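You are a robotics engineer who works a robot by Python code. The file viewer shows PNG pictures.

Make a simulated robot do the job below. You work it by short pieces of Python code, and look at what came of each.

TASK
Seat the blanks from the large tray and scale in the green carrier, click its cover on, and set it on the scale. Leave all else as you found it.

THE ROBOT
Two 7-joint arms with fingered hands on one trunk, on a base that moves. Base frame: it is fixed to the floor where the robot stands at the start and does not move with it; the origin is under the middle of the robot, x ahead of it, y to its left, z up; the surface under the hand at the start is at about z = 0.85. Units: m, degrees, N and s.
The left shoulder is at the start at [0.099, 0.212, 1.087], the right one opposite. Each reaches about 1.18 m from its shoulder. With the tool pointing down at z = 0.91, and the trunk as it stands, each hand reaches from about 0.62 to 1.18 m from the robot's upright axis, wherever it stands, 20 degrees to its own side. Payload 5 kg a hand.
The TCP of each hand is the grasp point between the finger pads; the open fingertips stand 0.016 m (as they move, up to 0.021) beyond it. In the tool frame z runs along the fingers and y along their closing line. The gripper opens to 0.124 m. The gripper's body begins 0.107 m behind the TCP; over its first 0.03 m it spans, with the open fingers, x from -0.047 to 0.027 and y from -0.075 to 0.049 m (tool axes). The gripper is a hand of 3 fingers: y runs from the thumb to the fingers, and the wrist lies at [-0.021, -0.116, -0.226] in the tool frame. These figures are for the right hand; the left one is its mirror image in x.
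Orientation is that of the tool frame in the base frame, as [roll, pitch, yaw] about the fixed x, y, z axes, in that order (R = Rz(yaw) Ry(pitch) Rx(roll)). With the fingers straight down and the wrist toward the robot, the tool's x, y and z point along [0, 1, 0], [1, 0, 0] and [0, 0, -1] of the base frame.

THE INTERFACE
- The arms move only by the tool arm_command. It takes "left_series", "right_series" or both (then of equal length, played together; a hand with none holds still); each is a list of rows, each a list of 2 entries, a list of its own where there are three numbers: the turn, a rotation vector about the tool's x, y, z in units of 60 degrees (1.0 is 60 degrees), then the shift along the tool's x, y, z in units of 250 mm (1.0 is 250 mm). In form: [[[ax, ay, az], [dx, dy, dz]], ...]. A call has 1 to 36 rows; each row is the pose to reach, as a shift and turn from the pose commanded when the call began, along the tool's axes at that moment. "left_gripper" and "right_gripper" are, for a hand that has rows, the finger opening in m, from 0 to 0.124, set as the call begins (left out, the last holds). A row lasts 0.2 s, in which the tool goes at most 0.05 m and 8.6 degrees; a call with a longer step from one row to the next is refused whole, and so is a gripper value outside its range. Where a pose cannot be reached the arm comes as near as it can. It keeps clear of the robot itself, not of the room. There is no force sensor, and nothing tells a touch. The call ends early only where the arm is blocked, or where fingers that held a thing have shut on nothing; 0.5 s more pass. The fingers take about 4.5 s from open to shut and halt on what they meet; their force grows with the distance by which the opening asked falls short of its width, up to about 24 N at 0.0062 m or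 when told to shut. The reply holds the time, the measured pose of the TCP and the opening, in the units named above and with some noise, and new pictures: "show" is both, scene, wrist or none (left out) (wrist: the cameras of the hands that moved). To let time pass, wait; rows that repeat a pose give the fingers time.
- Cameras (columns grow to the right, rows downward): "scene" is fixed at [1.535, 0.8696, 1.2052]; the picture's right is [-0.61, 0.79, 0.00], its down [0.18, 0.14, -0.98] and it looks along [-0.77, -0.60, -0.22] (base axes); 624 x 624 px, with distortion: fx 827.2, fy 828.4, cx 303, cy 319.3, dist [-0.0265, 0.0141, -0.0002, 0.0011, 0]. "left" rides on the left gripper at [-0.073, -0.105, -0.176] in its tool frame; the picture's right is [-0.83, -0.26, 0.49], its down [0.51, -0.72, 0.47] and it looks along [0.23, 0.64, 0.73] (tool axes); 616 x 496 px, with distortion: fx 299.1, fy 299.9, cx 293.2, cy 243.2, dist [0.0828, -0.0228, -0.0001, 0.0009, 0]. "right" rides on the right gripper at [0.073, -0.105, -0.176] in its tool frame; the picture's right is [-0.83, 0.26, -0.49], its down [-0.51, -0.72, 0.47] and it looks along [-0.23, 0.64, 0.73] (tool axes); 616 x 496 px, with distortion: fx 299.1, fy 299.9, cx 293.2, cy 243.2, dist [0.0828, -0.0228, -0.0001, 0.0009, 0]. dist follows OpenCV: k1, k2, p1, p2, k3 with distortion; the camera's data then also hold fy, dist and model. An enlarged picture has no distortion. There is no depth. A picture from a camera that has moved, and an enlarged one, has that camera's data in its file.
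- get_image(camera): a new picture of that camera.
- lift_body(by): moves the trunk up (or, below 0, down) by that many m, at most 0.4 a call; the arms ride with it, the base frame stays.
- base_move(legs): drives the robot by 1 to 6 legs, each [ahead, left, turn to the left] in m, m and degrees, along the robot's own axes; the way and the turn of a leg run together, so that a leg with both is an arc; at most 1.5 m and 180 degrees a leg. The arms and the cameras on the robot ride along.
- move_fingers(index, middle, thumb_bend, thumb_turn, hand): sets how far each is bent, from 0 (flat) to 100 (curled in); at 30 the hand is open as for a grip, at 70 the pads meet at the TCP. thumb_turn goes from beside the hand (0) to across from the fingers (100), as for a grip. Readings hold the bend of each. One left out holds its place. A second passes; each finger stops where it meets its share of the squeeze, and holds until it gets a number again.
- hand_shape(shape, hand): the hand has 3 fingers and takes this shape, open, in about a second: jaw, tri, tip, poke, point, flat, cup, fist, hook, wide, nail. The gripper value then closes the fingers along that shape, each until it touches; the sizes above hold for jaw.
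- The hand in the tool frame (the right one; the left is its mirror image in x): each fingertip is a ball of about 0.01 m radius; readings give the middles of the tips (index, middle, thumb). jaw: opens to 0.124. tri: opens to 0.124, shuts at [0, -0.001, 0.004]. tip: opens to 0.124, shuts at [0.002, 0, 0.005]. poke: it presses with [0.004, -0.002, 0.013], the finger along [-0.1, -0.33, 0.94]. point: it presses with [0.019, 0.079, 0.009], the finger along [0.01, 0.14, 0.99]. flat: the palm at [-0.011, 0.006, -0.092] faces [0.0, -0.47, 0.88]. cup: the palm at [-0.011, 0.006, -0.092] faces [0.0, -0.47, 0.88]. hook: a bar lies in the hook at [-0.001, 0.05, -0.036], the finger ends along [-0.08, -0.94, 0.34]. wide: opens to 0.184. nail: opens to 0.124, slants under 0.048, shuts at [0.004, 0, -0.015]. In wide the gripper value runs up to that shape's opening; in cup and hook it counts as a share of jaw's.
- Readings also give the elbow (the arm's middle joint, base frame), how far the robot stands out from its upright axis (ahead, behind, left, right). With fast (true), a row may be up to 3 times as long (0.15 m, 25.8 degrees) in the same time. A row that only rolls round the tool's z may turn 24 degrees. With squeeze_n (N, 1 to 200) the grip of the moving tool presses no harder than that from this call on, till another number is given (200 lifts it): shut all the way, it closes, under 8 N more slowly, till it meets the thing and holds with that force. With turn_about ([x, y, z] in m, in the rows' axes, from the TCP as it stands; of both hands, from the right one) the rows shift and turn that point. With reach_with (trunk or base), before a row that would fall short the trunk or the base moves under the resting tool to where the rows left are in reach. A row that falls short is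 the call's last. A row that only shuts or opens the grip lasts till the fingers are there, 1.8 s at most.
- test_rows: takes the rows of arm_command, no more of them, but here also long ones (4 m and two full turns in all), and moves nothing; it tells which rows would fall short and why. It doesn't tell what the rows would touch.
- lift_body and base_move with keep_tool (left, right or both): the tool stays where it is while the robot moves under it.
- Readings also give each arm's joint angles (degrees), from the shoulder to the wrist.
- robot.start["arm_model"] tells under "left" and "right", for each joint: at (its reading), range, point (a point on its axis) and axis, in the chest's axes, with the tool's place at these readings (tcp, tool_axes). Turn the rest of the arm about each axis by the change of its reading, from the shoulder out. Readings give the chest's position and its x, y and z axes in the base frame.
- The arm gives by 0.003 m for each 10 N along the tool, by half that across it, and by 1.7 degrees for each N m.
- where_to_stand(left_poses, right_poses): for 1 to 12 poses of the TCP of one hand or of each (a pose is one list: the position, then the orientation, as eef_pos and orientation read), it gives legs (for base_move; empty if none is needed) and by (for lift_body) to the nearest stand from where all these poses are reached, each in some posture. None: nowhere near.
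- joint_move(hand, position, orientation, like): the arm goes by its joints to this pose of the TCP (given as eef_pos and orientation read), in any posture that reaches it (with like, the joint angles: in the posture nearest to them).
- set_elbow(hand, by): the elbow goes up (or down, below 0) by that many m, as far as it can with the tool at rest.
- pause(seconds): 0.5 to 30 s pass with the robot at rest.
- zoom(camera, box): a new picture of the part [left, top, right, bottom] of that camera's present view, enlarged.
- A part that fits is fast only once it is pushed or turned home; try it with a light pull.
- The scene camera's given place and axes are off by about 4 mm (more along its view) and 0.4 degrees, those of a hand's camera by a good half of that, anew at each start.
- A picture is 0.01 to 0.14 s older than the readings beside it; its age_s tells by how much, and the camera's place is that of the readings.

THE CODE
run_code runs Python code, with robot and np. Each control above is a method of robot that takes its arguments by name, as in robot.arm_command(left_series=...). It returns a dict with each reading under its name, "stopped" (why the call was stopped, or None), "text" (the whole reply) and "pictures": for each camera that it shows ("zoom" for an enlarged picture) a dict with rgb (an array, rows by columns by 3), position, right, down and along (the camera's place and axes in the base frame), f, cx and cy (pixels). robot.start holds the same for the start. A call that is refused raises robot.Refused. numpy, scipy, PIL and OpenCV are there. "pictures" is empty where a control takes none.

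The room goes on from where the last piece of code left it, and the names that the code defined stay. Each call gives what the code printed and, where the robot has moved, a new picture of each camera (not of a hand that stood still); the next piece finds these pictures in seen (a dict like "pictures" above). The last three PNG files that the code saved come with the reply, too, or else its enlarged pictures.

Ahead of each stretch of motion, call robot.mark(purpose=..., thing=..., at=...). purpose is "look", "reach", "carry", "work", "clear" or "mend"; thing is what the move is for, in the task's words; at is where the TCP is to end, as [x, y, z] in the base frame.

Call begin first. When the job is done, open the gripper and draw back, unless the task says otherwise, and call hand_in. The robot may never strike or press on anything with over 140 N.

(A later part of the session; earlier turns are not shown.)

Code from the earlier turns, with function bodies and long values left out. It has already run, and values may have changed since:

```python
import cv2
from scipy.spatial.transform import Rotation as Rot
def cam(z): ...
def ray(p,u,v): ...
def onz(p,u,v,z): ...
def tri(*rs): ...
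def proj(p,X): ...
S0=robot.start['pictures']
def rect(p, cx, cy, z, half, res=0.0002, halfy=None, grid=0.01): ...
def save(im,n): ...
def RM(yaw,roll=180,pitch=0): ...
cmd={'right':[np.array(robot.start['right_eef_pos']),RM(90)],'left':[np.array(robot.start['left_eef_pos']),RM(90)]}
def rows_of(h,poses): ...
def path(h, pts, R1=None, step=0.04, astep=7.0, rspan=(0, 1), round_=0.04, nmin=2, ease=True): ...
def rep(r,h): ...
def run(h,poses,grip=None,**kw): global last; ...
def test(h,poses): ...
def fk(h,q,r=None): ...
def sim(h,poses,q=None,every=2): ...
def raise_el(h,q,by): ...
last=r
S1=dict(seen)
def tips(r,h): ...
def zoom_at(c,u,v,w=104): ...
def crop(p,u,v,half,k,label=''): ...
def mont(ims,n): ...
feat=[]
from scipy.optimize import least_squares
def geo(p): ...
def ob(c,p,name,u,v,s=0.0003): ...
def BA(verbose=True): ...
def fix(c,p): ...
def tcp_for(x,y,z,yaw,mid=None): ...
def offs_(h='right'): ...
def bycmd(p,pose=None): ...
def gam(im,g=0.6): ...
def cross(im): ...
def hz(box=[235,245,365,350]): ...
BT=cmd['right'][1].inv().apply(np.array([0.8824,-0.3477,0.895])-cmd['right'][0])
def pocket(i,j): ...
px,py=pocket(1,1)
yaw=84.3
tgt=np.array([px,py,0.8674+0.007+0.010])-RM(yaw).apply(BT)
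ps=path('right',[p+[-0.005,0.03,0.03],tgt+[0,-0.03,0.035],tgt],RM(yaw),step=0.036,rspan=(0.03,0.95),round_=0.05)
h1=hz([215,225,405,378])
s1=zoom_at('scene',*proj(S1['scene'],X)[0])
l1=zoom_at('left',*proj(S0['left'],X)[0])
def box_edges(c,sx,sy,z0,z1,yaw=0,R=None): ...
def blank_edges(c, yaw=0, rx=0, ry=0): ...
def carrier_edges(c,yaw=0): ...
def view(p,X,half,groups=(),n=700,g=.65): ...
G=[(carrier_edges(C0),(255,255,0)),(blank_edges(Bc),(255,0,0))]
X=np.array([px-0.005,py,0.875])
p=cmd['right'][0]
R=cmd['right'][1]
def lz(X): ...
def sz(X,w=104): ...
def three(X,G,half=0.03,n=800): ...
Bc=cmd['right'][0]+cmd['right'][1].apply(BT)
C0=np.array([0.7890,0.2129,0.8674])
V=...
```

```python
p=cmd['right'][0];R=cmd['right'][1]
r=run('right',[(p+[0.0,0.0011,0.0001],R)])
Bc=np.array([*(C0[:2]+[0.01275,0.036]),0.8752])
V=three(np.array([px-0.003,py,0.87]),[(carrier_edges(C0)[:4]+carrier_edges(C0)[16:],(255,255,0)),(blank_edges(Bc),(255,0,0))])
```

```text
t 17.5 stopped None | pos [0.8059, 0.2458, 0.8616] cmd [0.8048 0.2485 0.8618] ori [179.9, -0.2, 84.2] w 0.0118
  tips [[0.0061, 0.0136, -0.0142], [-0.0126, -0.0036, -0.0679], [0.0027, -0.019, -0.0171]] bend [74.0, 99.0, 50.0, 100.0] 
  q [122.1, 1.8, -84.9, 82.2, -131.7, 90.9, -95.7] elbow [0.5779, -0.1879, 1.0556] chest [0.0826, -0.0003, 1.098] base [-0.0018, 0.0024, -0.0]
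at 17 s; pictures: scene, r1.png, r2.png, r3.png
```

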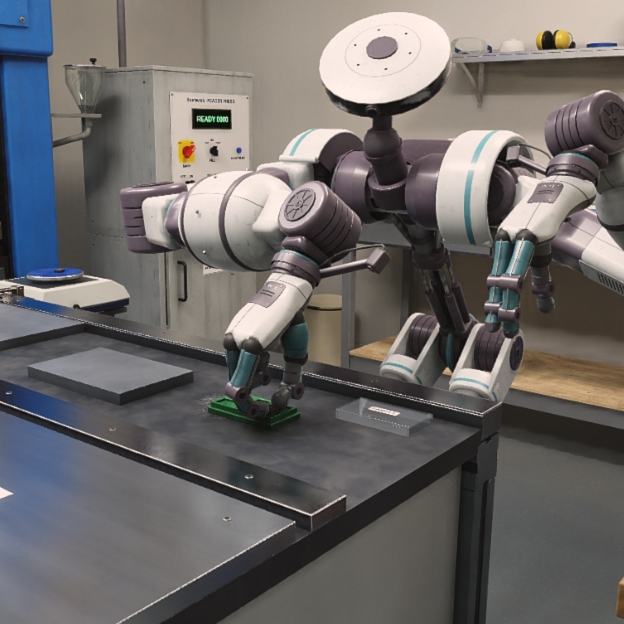

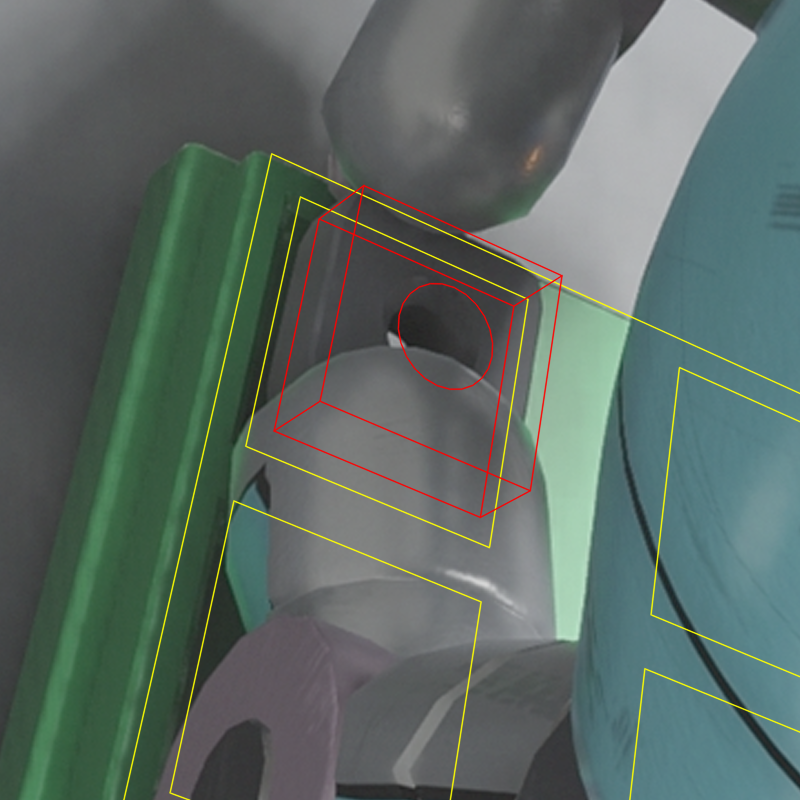

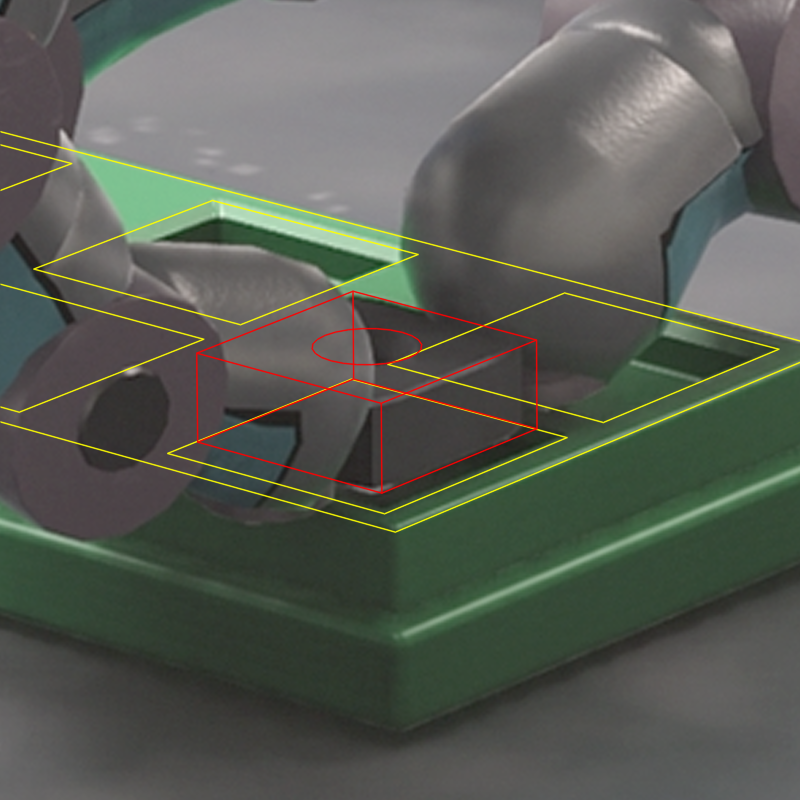

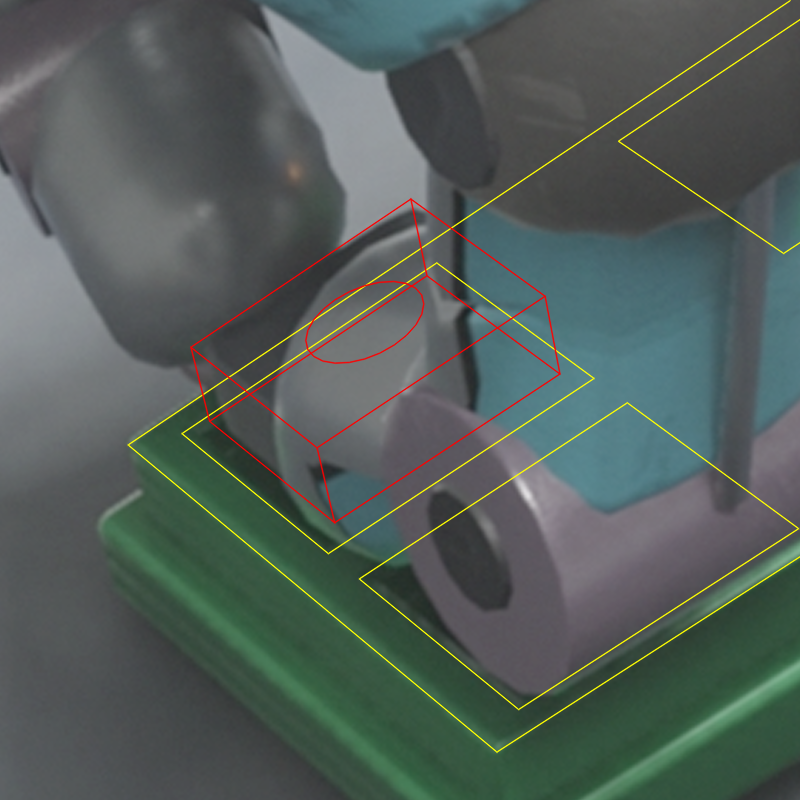

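```python
PL1=(cmd['right'][0].copy(),cmd['right'][1])
robot.mark(purpose='clear',thing='blank in the green carrier',at=list(map(float,cmd['right'][0]+[0,0,0.03])))
r=run('right',[tuple(cmd['right'])],grip=0.026)
Bc=np.array([*(C0[:2]+[0.01275,0.036]),0.8704])
V=three(np.array([px-0.003,py,0.87]),[(carrier_edges(C0)[:4],(255,255,0)),(blank_edges(Bc),(255,0,0))])
```

```text
t 18.7 stopped None | pos [0.8059, 0.2457, 0.8618] cmd [0.8048 0.2485 0.8618] ori [179.9, -0.2, 84.2] w 0.026
  tips [[0.0044, 0.0225, -0.0142], [-0.013, -0.0048, -0.0577], [0.0025, -0.0243, -0.0165]] bend [71.0, 93.0, 50.0, 100.0] 
  q [122.1, 1.8, -84.9, 82.2, -131.7, 90.9, -95.7] elbow [0.5779, -0.1879, 1.0556] chest [0.0826, -0.0004, 1.098] base [-0.0018, 0.0024, -0.0]
at 19 s; pictures: scene, right, r1.png, r2.png, r3.png
```

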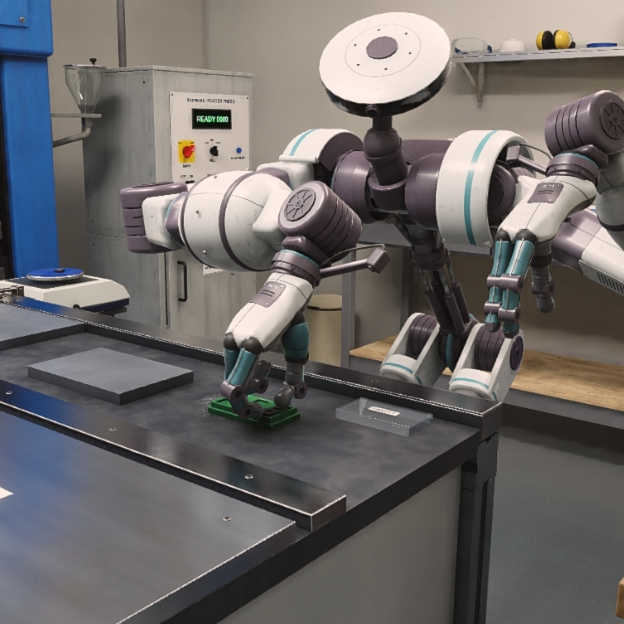

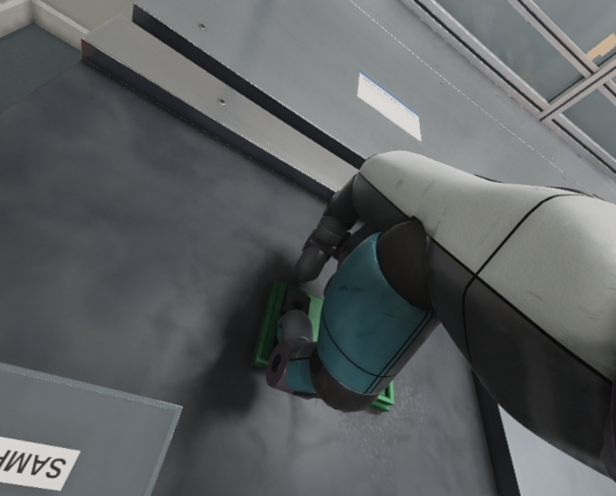

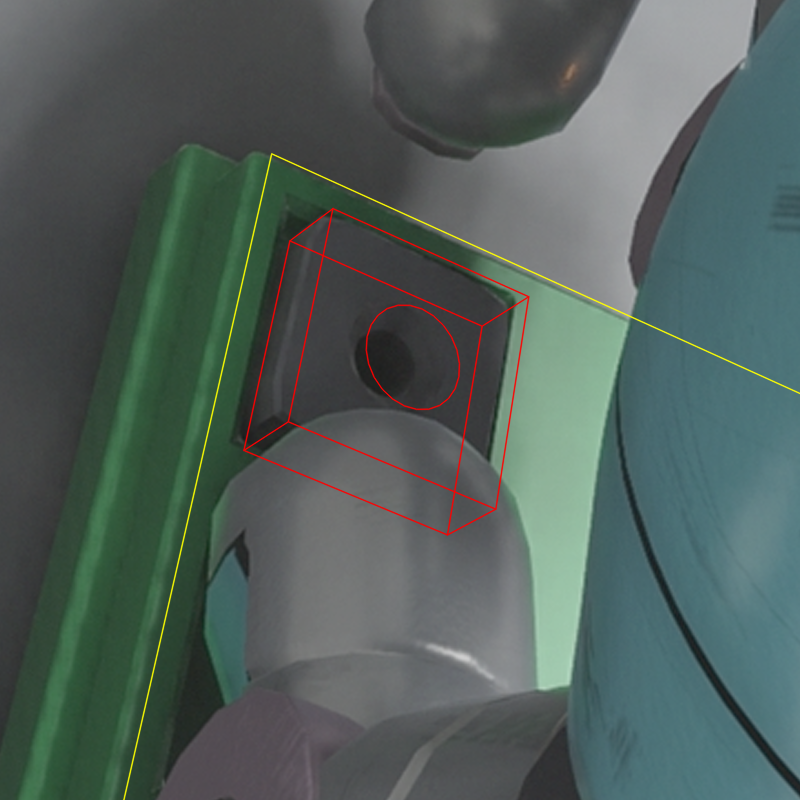

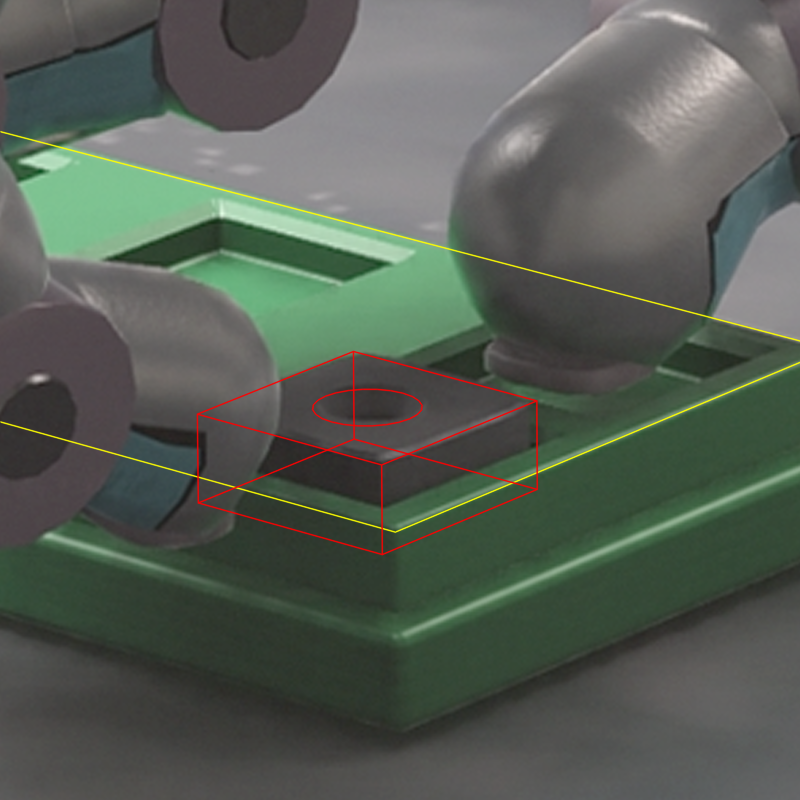

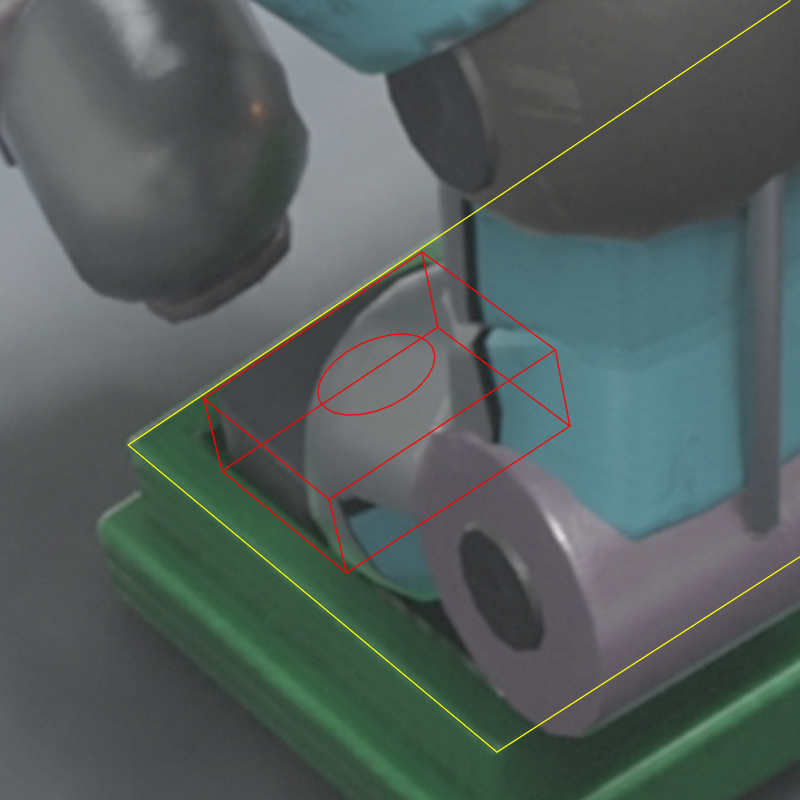

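```python
MID=np.array([0.0028,-0.001,0])
yaw=78.5
tgt=tcp_for(0.8995,-0.5195,0.875,yaw)
robot.mark(purpose='reach',thing='second blank on the large tray',at=[float(tgt[0]),float(tgt[1]),0.862])
p=cmd['right'][0]
ps=path('right',[p+[0,0,0.04],tgt+[0,0.02,0.03],tgt],RM(yaw),step=0.04,rspan=(0.05,0.95),round_=0.05)
r=run('right',ps)
def look_blank(x,y,z=0.876,half=0.025):
    b=hz();im=cross(gam(rect(b,x,y,z,half,0.0000625,grid=0.005)));save(im,'r1.png');return b
b=look_blank(0.8995,-0.5195)
```

```text
t 23.8 stopped None | pos [0.8998, -0.5222, 0.8767] cmd [ 0.8999 -0.5224  0.875 ] ori [-179.9, 0.0, 78.6] w 0.0267
  tips [[0.0044, 0.0225, -0.0142], [-0.0128, -0.0053, -0.0561], [0.0025, -0.0243, -0.0165]] bend [71.0, 93.0, 50.0, 100.0] 
  q [117.6, 62.0, -75.2, 80.2, -114.1, 64.3, -147.9] elbow [0.3527, -0.6173, 1.0549] chest [0.0838, -0.0002, 1.098] base [-0.0018, 0.0024, -0.0]
at 24 s; pictures: scene, right, r1.png
```

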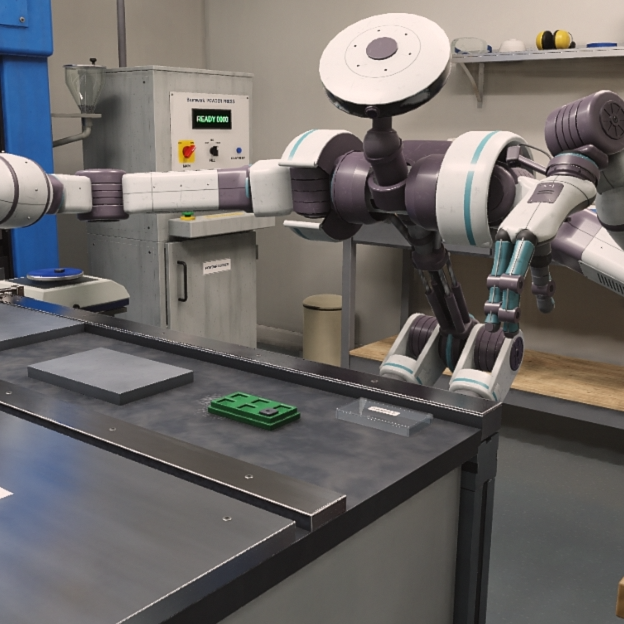

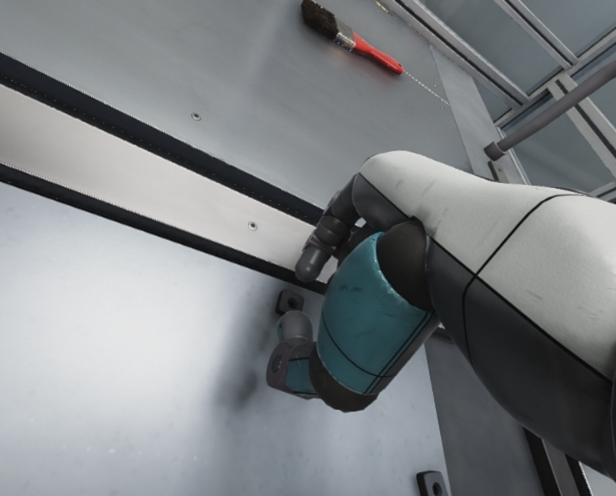

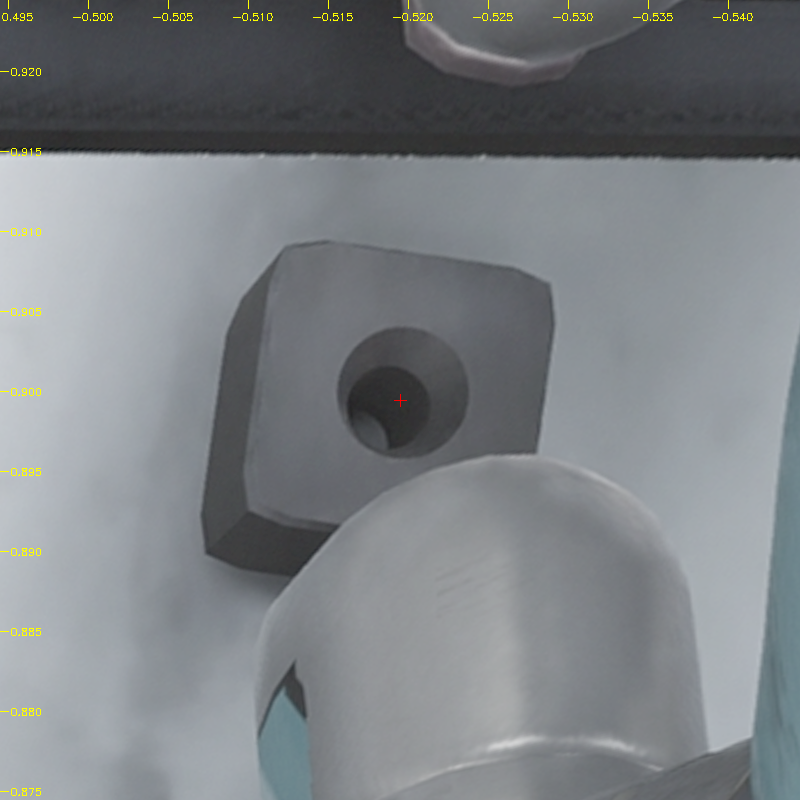

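```python
e3=hz([380,413,483,496])
tgt=tcp_for(0.9000,-0.5197,0.862,yaw);p=cmd['right'][0];R=cmd['right'][1]
r=run('right',[(tgt+[0,0,0.008],R),(tgt+[0,0,0.003],R),(tgt,R)])
b=look_blank(0.9,-0.5197)
save(cross(gam(rect(e3,0.808,-0.632,0.876,0.025,0.0000625,grid=0.005))),'r2.png')
```

```text
t 24.9 stopped None | pos [0.9016, -0.522, 0.8631] cmd [ 0.9004 -0.5226  0.862 ] ori [180.0, 0.0, 78.6] w 0.0262
  tips [[0.0053, 0.0229, -0.0153], [-0.0128, -0.0053, -0.0561], [0.0025, -0.0243, -0.0165]] bend [71.0, 93.0, 50.0, 100.0] 
  q [116.6, 61.8, -75.4, 80.0, -114.6, 63.1, -147.6] elbow [0.3555, -0.6188, 1.0506] chest [0.0838, -0.0002, 1.098] base [-0.0018, 0.0024, -0.0]
at 25 s; pictures: scene, right, r1.png, r2.png
```

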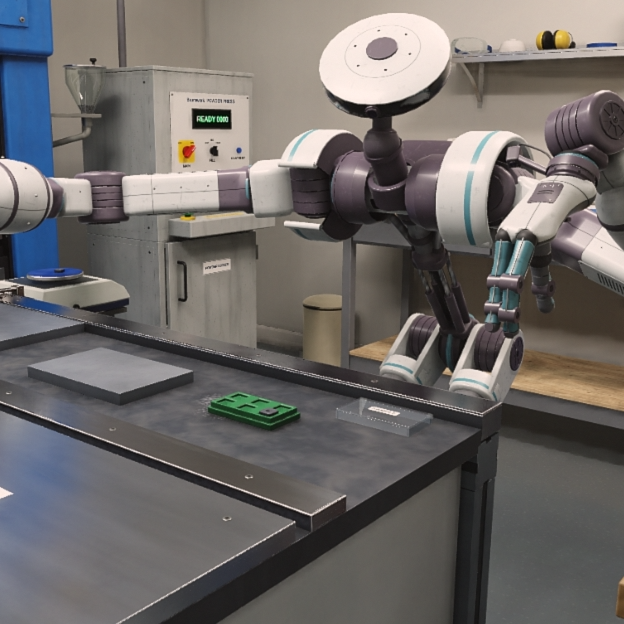

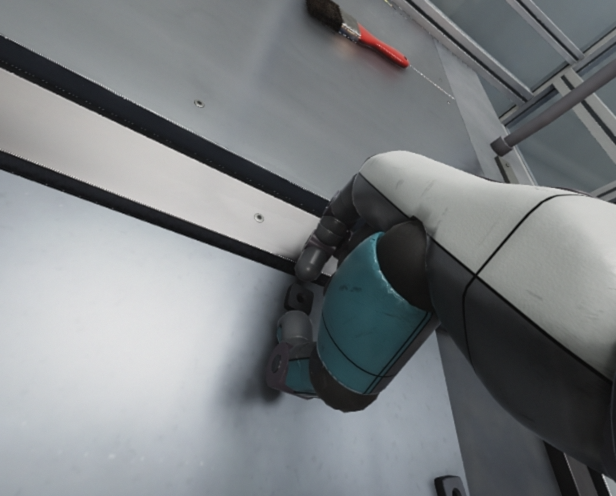

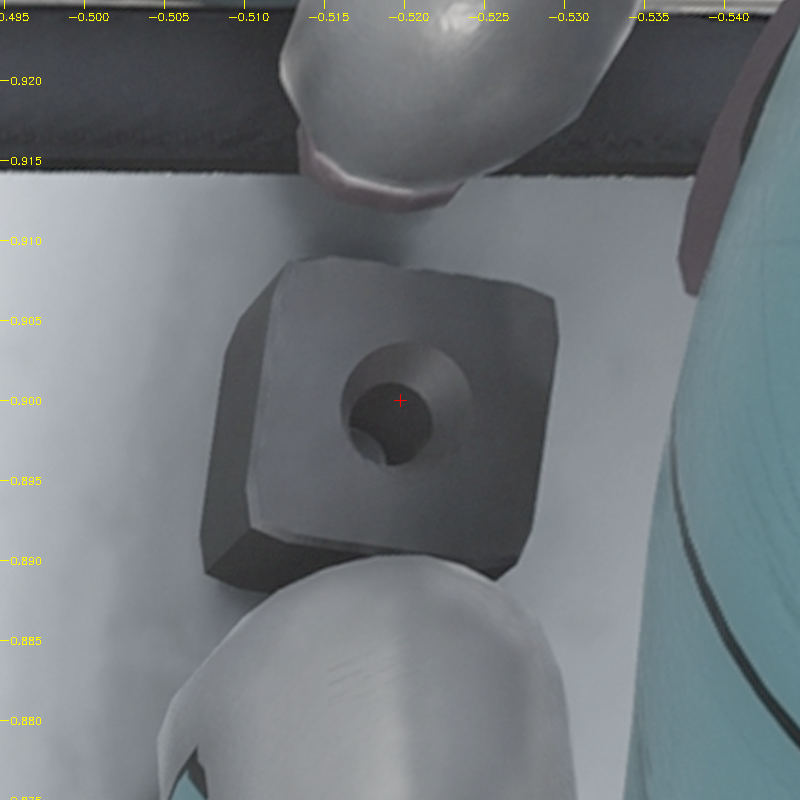

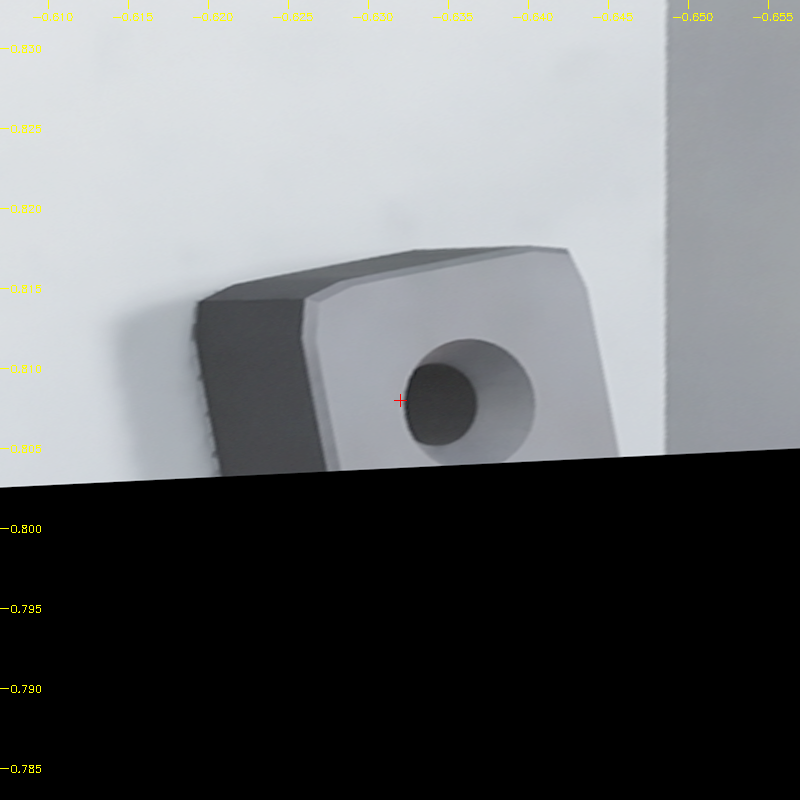

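```python
def grab(thing,at):
    run('right',[tuple(cmd['right'])],grip=0.0,squeeze_n=5)
    robot.mark(purpose='carry',thing=thing,at=at)
    p,R=cmd['right']
    return run('right',[(p+[0,0,dz],R) for dz in (0.004,0.012,0.02)])
def inhand():
    # top view of the held blank in axes turned with the tool (tool yaw taken as 84.3)
    b=fix('right',bycmd(robot.zoom(camera='right',box=[250,255,353,338]),(np.zeros(3),RM(84.3))))
    c=RM(84.3).apply(BT);print('centre of picture',c)
    save(cross(gam(rect(b,c[0],c[1],c[2],0.02,0.00005,grid=0.005),.55)),'r1.png');return b
grab('second blank to the green carrier',[0.779,0.211,0.862])
b=inhand()
```

```text
t 26.4 stopped None | pos [0.9014, -0.5222, 0.8633] cmd [ 0.9004 -0.5226  0.862 ] ori [180.0, 0.1, 78.6] w 0.0116
  tips [[0.0067, 0.0152, -0.0139], [-0.0134, -0.0044, -0.0641], [0.0027, -0.0194, -0.0169]] bend [74.0, 97.0, 50.0, 100.0] 
  q [116.6, 61.9, -75.4, 80.0, -114.6, 63.1, -147.6] elbow [0.3555, -0.6188, 1.0506] chest [0.0837, -0.0002, 1.098] base [-0.0018, 0.0024, -0.0]
t 27.3 stopped None | pos [0.9014, -0.5245, 0.8832] cmd [ 0.9004 -0.5226  0.882 ] ori [180.0, 0.0, 78.6] w 0.0114
  tips [[0.0063, 0.0143, -0.014], [-0.0125, -0.0026, -0.0685], [0.0027, -0.0194, -0.0169]] bend [74.0, 100.0, 50.0, 100.0] 
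  q [118.3, 61.9, -75.8, 79.7, -113.7, 64.3, -148.2] elbow [0.3551, -0.6158, 1.0617] chest [0.0822, -0.0001, 1.0993] base [-0.0018, 0.0024, -0.0]
centre of picture [-0.003   0.0016  0.0135]
at 27 s; pictures: scene, right, r1.png
```

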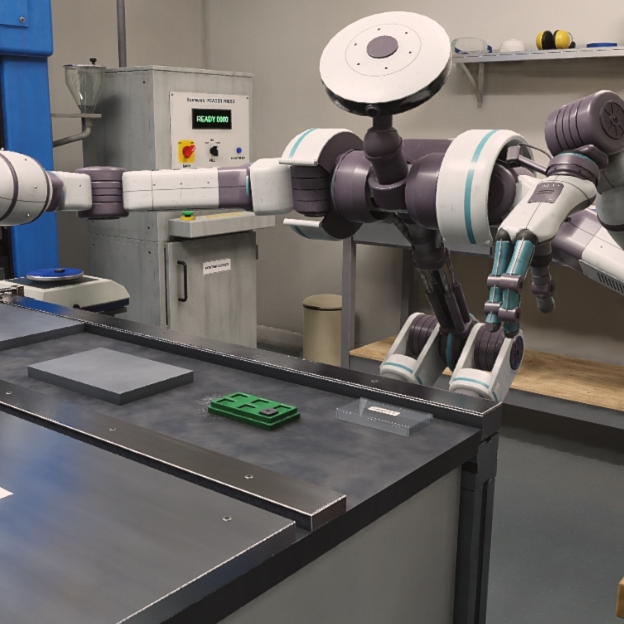

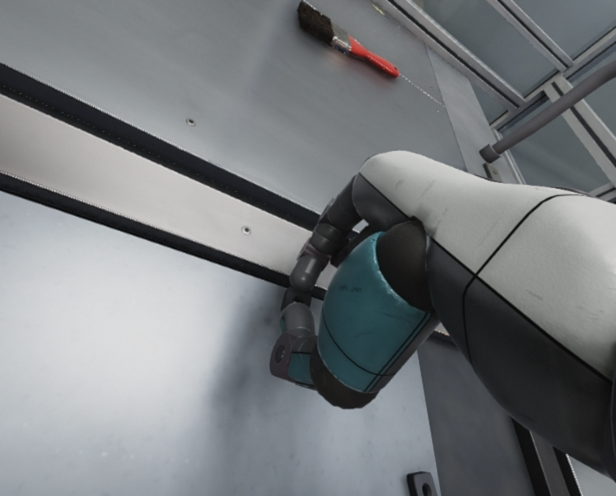

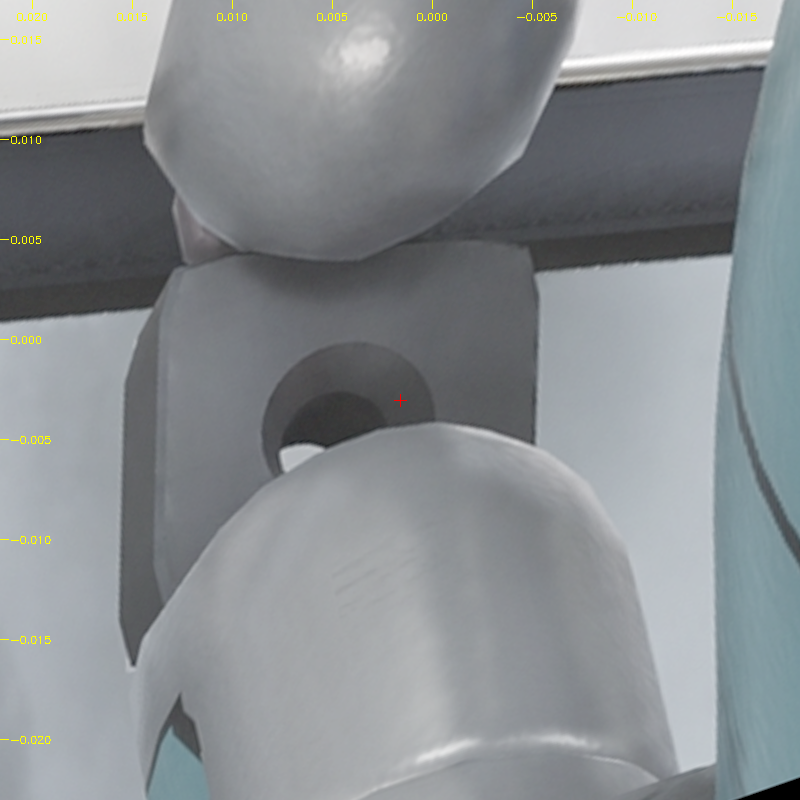

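```python
def seg_dist(o,d,a,b):
    e=(b-a)/np.linalg.norm(b-a);n=np.cross(d,e);return (a-o)@n/np.linalg.norm(n)
BE={'LB':((-.009,.009,-.0066),(.009,.009,-.0066)),'LT':((-.009,.009,-.0004),(.009,.009,-.0004)),'RT':((-.009,-.009,-.0004),(.009,-.009,-.0004)),
    'FT':((.009,-.009,-.0004),(.009,.009,-.0004)),'FB':((.009,-.009,-.0066),(.009,.009,-.0066)),'NT':((-.009,-.009,-.0004),(-.009,.009,-.0004))}
def fit_blank(rays,c0,yaw0=0):
    def res(x):
        R=Rot.from_euler('xyz',x[3:],degrees=True);c=x[:3]/1000;out=[]
        for nm,(o,d) in rays:
            if nm=='C':
                n=R.apply([0,0,1]);X=o+d*((c-o)@n)/(d@n);out.append((np.linalg.norm(X-c)-.0041)/1e-4)
            else:
                a,b=c+R.apply(BE[nm]);out.append(seg_dist(o,d,a,b)/1e-4)
        return np.r_[out,(c[2]-c0[2])/.0005,x[3]/10,x[4]/4]
    s=least_squares(res,np.r_[np.array(c0)*1000,0,0,yaw0]);print('fit',s.x,'res',s.fun.round(1));return s.x[:3]/1000,s.x[3:]
BT0=BT.copy()
def fit_inhand(b,pts):
    c=RM(84.3).apply(BT0);o=b['position'];rays=[]
    for nm,L in pts.items():
        for u,v in L:
            X=c+np.array([(399.5-v)*5e-5,(399.5-u)*5e-5,0]);rays.append((nm,(o,(X-o)/np.linalg.norm(X-o))))
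    cc,e=fit_blank(rays,c)
    return RM(84.3).inv().apply(cc),RM(84.3).inv()*Rot.from_euler('xyz',e,degrees=True)
Bt,Br=fit_inhand(b,{'LB':[(125,385),(120,620)],'LT':[(159,330),(156,570)],'RT':[(538,300),(535,440)],'FT':[(240,254),(480,240)],'C':[(262,430),(355,342),(434,415),(290,368),(410,362)]})
print(Bt,Br.inv().as_euler('xyz',degrees=True))
```

```text
fit [-4.3049  4.2177 13.5333 -7.0165 -0.8371 -0.6922] res [-0.2  0.2  0.3 -0.3 -0.2 -0.1 -0.1  0.   0.1 -0.1 -0.2 -0.1  0.1  0.1
 -0.7 -0.2]
[ 0.0038 -0.0047 -0.0135] [-178.5508   -6.9165   84.956 ]
at 27 s; pictures: none, as the robot has not moved
```

```python
def pocket(i,j): return C0+np.array([i*0.01275,j*0.036,0])
def carry(i,j,Bt,Br,above=0.004,off=(0,0.001,0),via=None):
    Rt=Br.inv();tgt=pocket(i,j)+[0,0,0.007+above]+np.array(off)-Rt.apply(Bt);p=cmd['right'][0]
    ps=path('right',(via or [p+[-0.005,0.03,0.025]])+[tgt+[0,-0.02,0.04],tgt+[0,0,0.003]],Rt,step=0.038,rspan=(0.03,0.9),round_=0.05)+[(tgt,Rt)]
    return run('right',ps)
def check(i,j,above,half=0.025):
    Bc=pocket(i,j)+[0,0,0.007+above]
    return three(pocket(i,j)+[-0.002,0,0.004],[(carrier_edges(C0)[:4]+carrier_edges(C0)[16:],(255,255,0)),(blank_edges(Bc),(255,0,0))],half=half)
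carry(-1,0,Bt,Br)
V=check(-1,0,0.004,0.03)
```

```text
t 32.6 stopped None | pos [0.7832, 0.2105, 0.8637] cmd [0.7804 0.2114 0.8644] ori [-179.0, -6.9, 85.0] w 0.0108
  tips [[0.0063, 0.0143, -0.014], [-0.0125, -0.0026, -0.0685], [0.0028, -0.0195, -0.0165]] bend [74.0, 100.0, 50.0, 100.0] 
  q [120.0, 9.9, -82.8, 93.1, -131.3, 88.0, -91.8] elbow [0.5745, -0.2587, 1.0418] chest [0.0825, -0.0002, 1.0992] base [-0.0018, 0.0024, -0.0]
at 33 s; pictures: scene, right, r1.png, r2.png, r3.png
```

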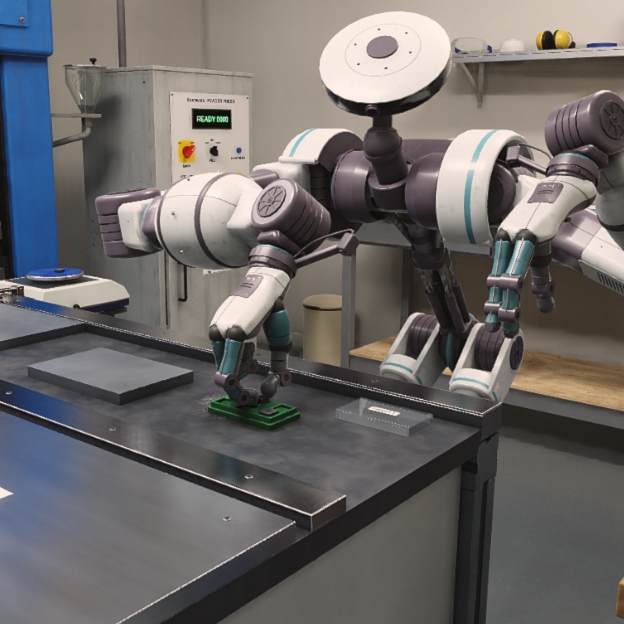

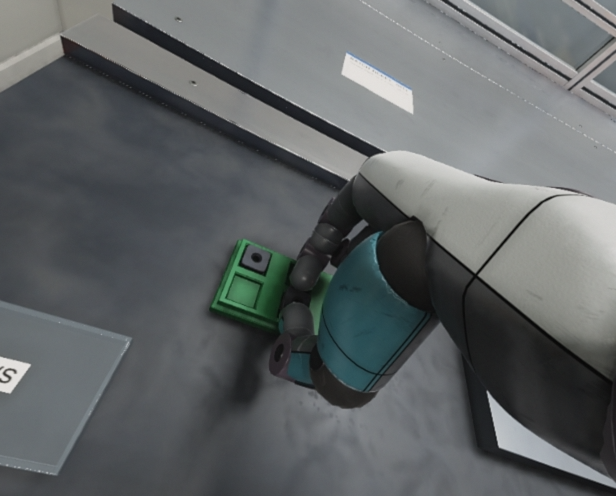

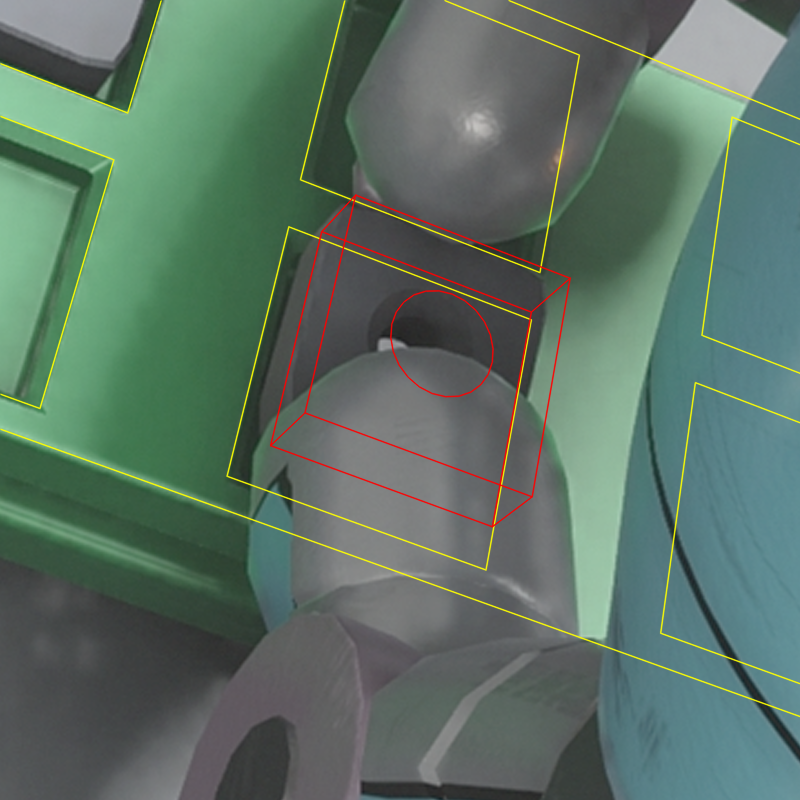

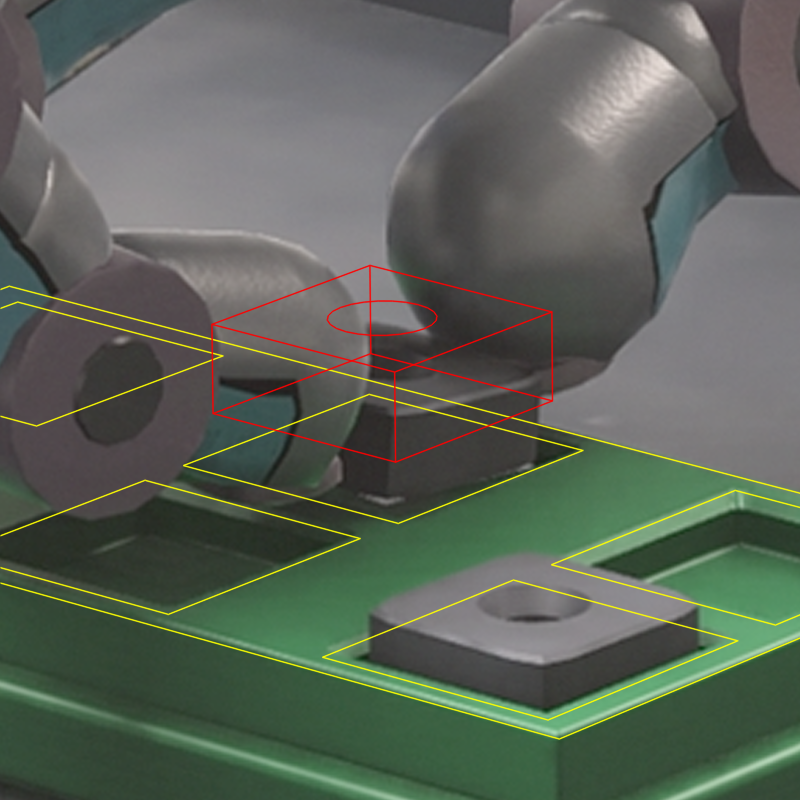

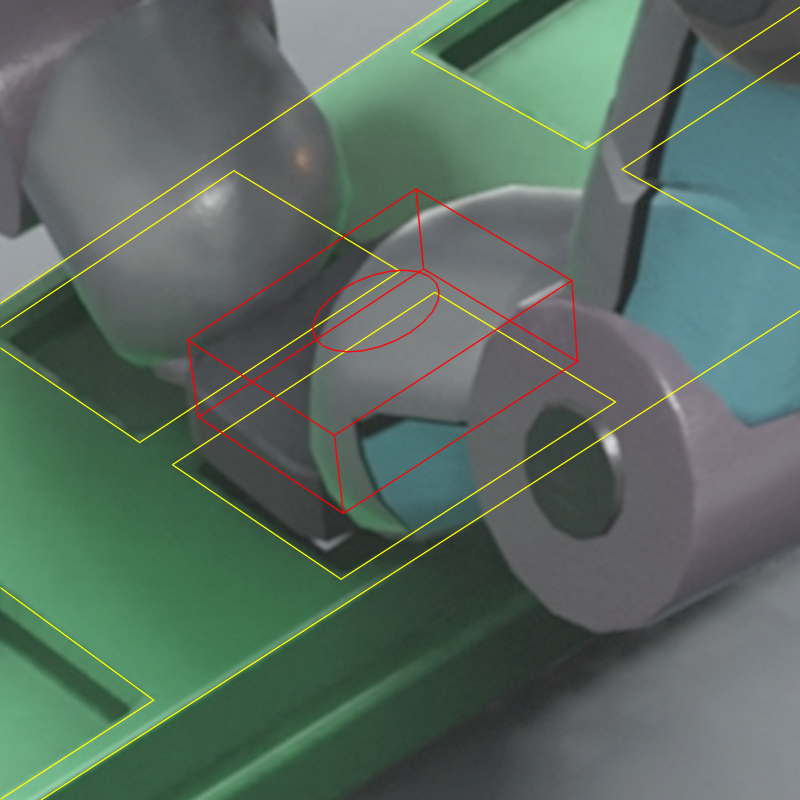

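```python
Bc=pocket(-1,0)+[0,0,0.0075]
W=[view(v,Bc-[0,0,.003],0.017,(),800,.8) for v in V]
for i,v in enumerate(W): save(v['im'],'r%d.png'%(i+1))
```

```text
at 33 s; pictures: r1.png, r2.png, r3.png
```

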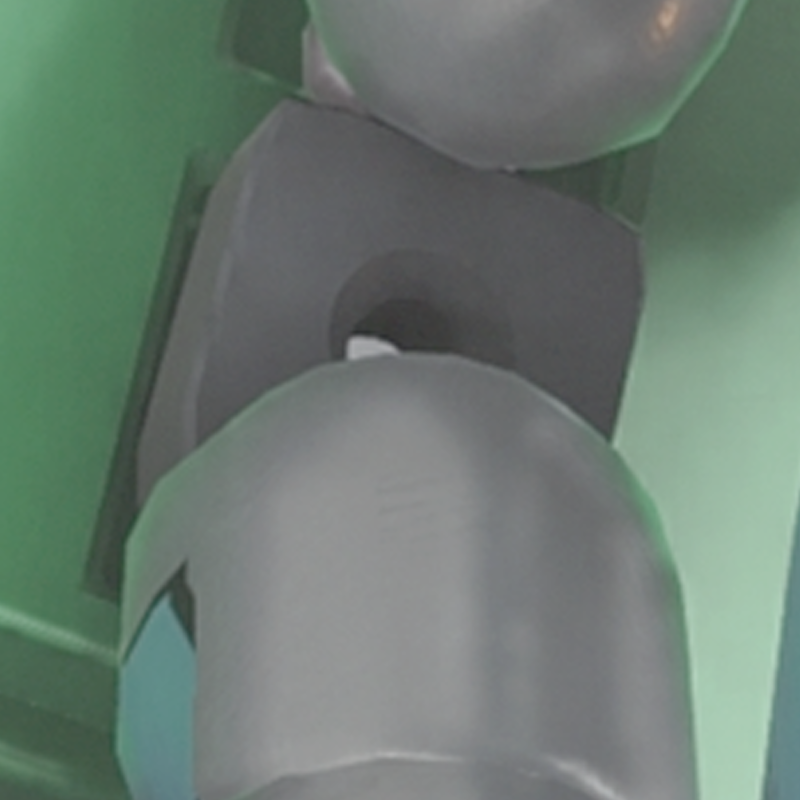

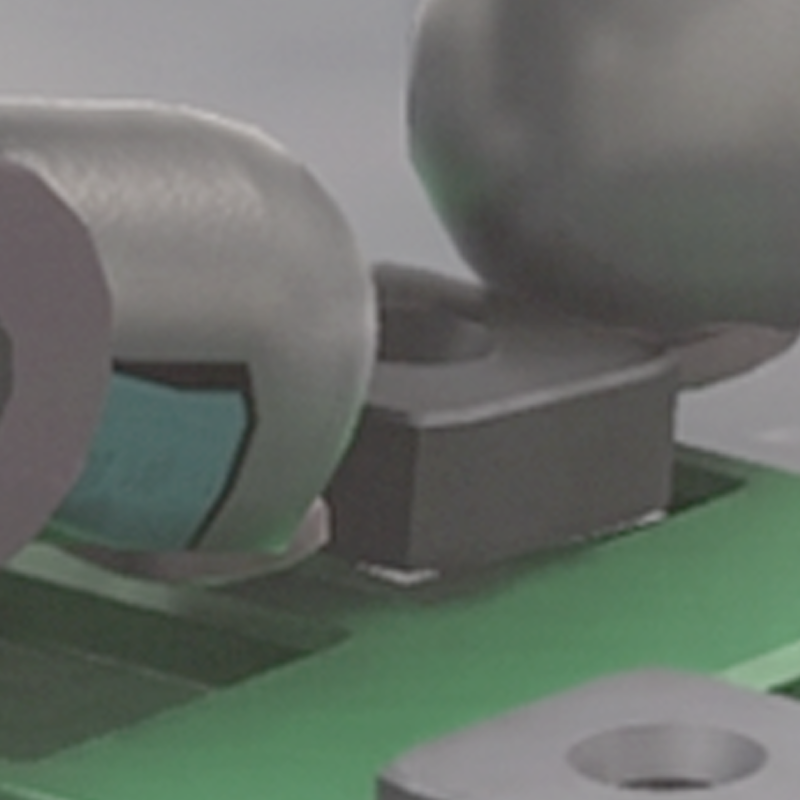

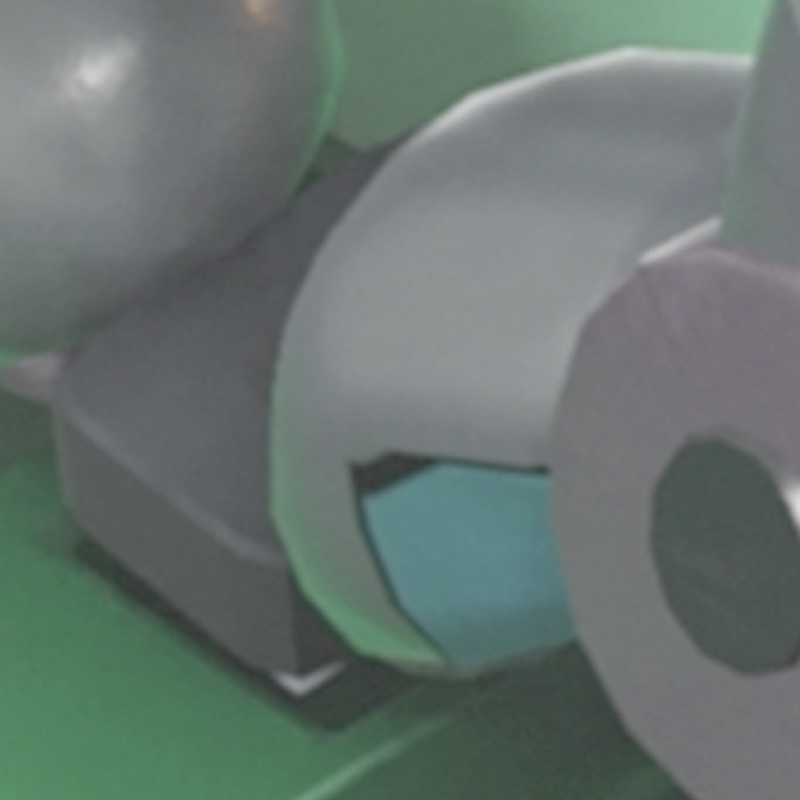

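```python
def fit3(W,pts,c0):
    rays=[(nm,ray(W[k],u,v)) for k,P_ in enumerate(pts) for nm,L in P_.items() for u,v in L]
    def res(x):
        R=Rot.from_euler('xyz',x[3:],degrees=True);c=c0+x[:3]/1000;out=[]
        for nm,(o,d) in rays:
            if nm=='C':
                n=R.apply([0,0,1]);X=o+d*((c-o)@n)/(d@n);out.append((np.linalg.norm(X-c)-.0041)/1e-4)
            else:
                a,b=c+R.apply(BE[nm]);out.append(seg_dist(o,d,a,b)/1e-4)
        return np.array(out)
    s=least_squares(res,np.array([0,0,7.,0,0,0]));R=Rot.from_euler('xyz',s.x[3:],degrees=True)
    print('top centre/mm, angles',s.x,'\nbottom centre',s.x[:3]+R.apply([0,0,-7]),'\nres',s.fun.round(1));return s.x
BE['vFL']=((.0084,.0084,0),(.0084,.0084,-.007));BE['vNL']=((-.0084,.0084,0),(-.0084,.0084,-.007))
x=fit3(W,[{'LB':[(195,230),(145,430)],'LT':[(228,250),(190,410)],'RT':[(642,300),(615,430)],'FT':[(370,120),(580,200)],'C':[(331,320),(410,250),(490,290)]},
 {'LT':[(470,422),(640,378)],'vFL':[(418,440),(408,560)],'vNL':[(678,380),(668,500)]},
 {'LT':[(85,435),(230,545)],'LB':[(100,550),(250,660)],'vNL':[(294,600),(297,670)]}],pocket(-1,0))
```

```text
top centre/mm, angles [ 1.0635  0.8126  7.7585 -2.3475 -4.5275 -0.2124] 
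bottom centre [1.6146 0.5238 0.7862] 
res [ 1.2 -0.5 -1.7 -3.5 -3.6 -3.9 -1.  -0.1 -2.2 -0.1  1.8  0.8  1.5  1.4
  1.   2.   1.8  1.7  1.3  3.   1.1 -0.7 -2.5]
at 33 s; pictures: none, as the robot has not moved
```

```python
p,R=cmd['right']
r=run('right',[(p+[-0.001,-0.0003,-0.0003],R),(p+[-0.001,-0.0003,-0.0016],R)])
V=check(-1,0,-0.001,0.025)
```

```text
t 33.2 stopped None | pos [0.7812, 0.2098, 0.8631] cmd [0.7794 0.2111 0.8628] ori [-179.0, -7.0, 85.0] w 0.0108
  tips [[0.0063, 0.0143, -0.014], [-0.0125, -0.0026, -0.0685], [0.0028, -0.0195, -0.0165]] bend [74.0, 100.0, 50.0, 100.0] 
  q [119.9, 10.1, -82.9, 93.4, -131.4, 88.1, -91.6] elbow [0.5738, -0.2588, 1.0422] chest [0.0825, -0.0001, 1.0992] base [-0.0018, 0.0024, -0.0]
at 33 s; pictures: scene, r1.png, r2.png, r3.png
```

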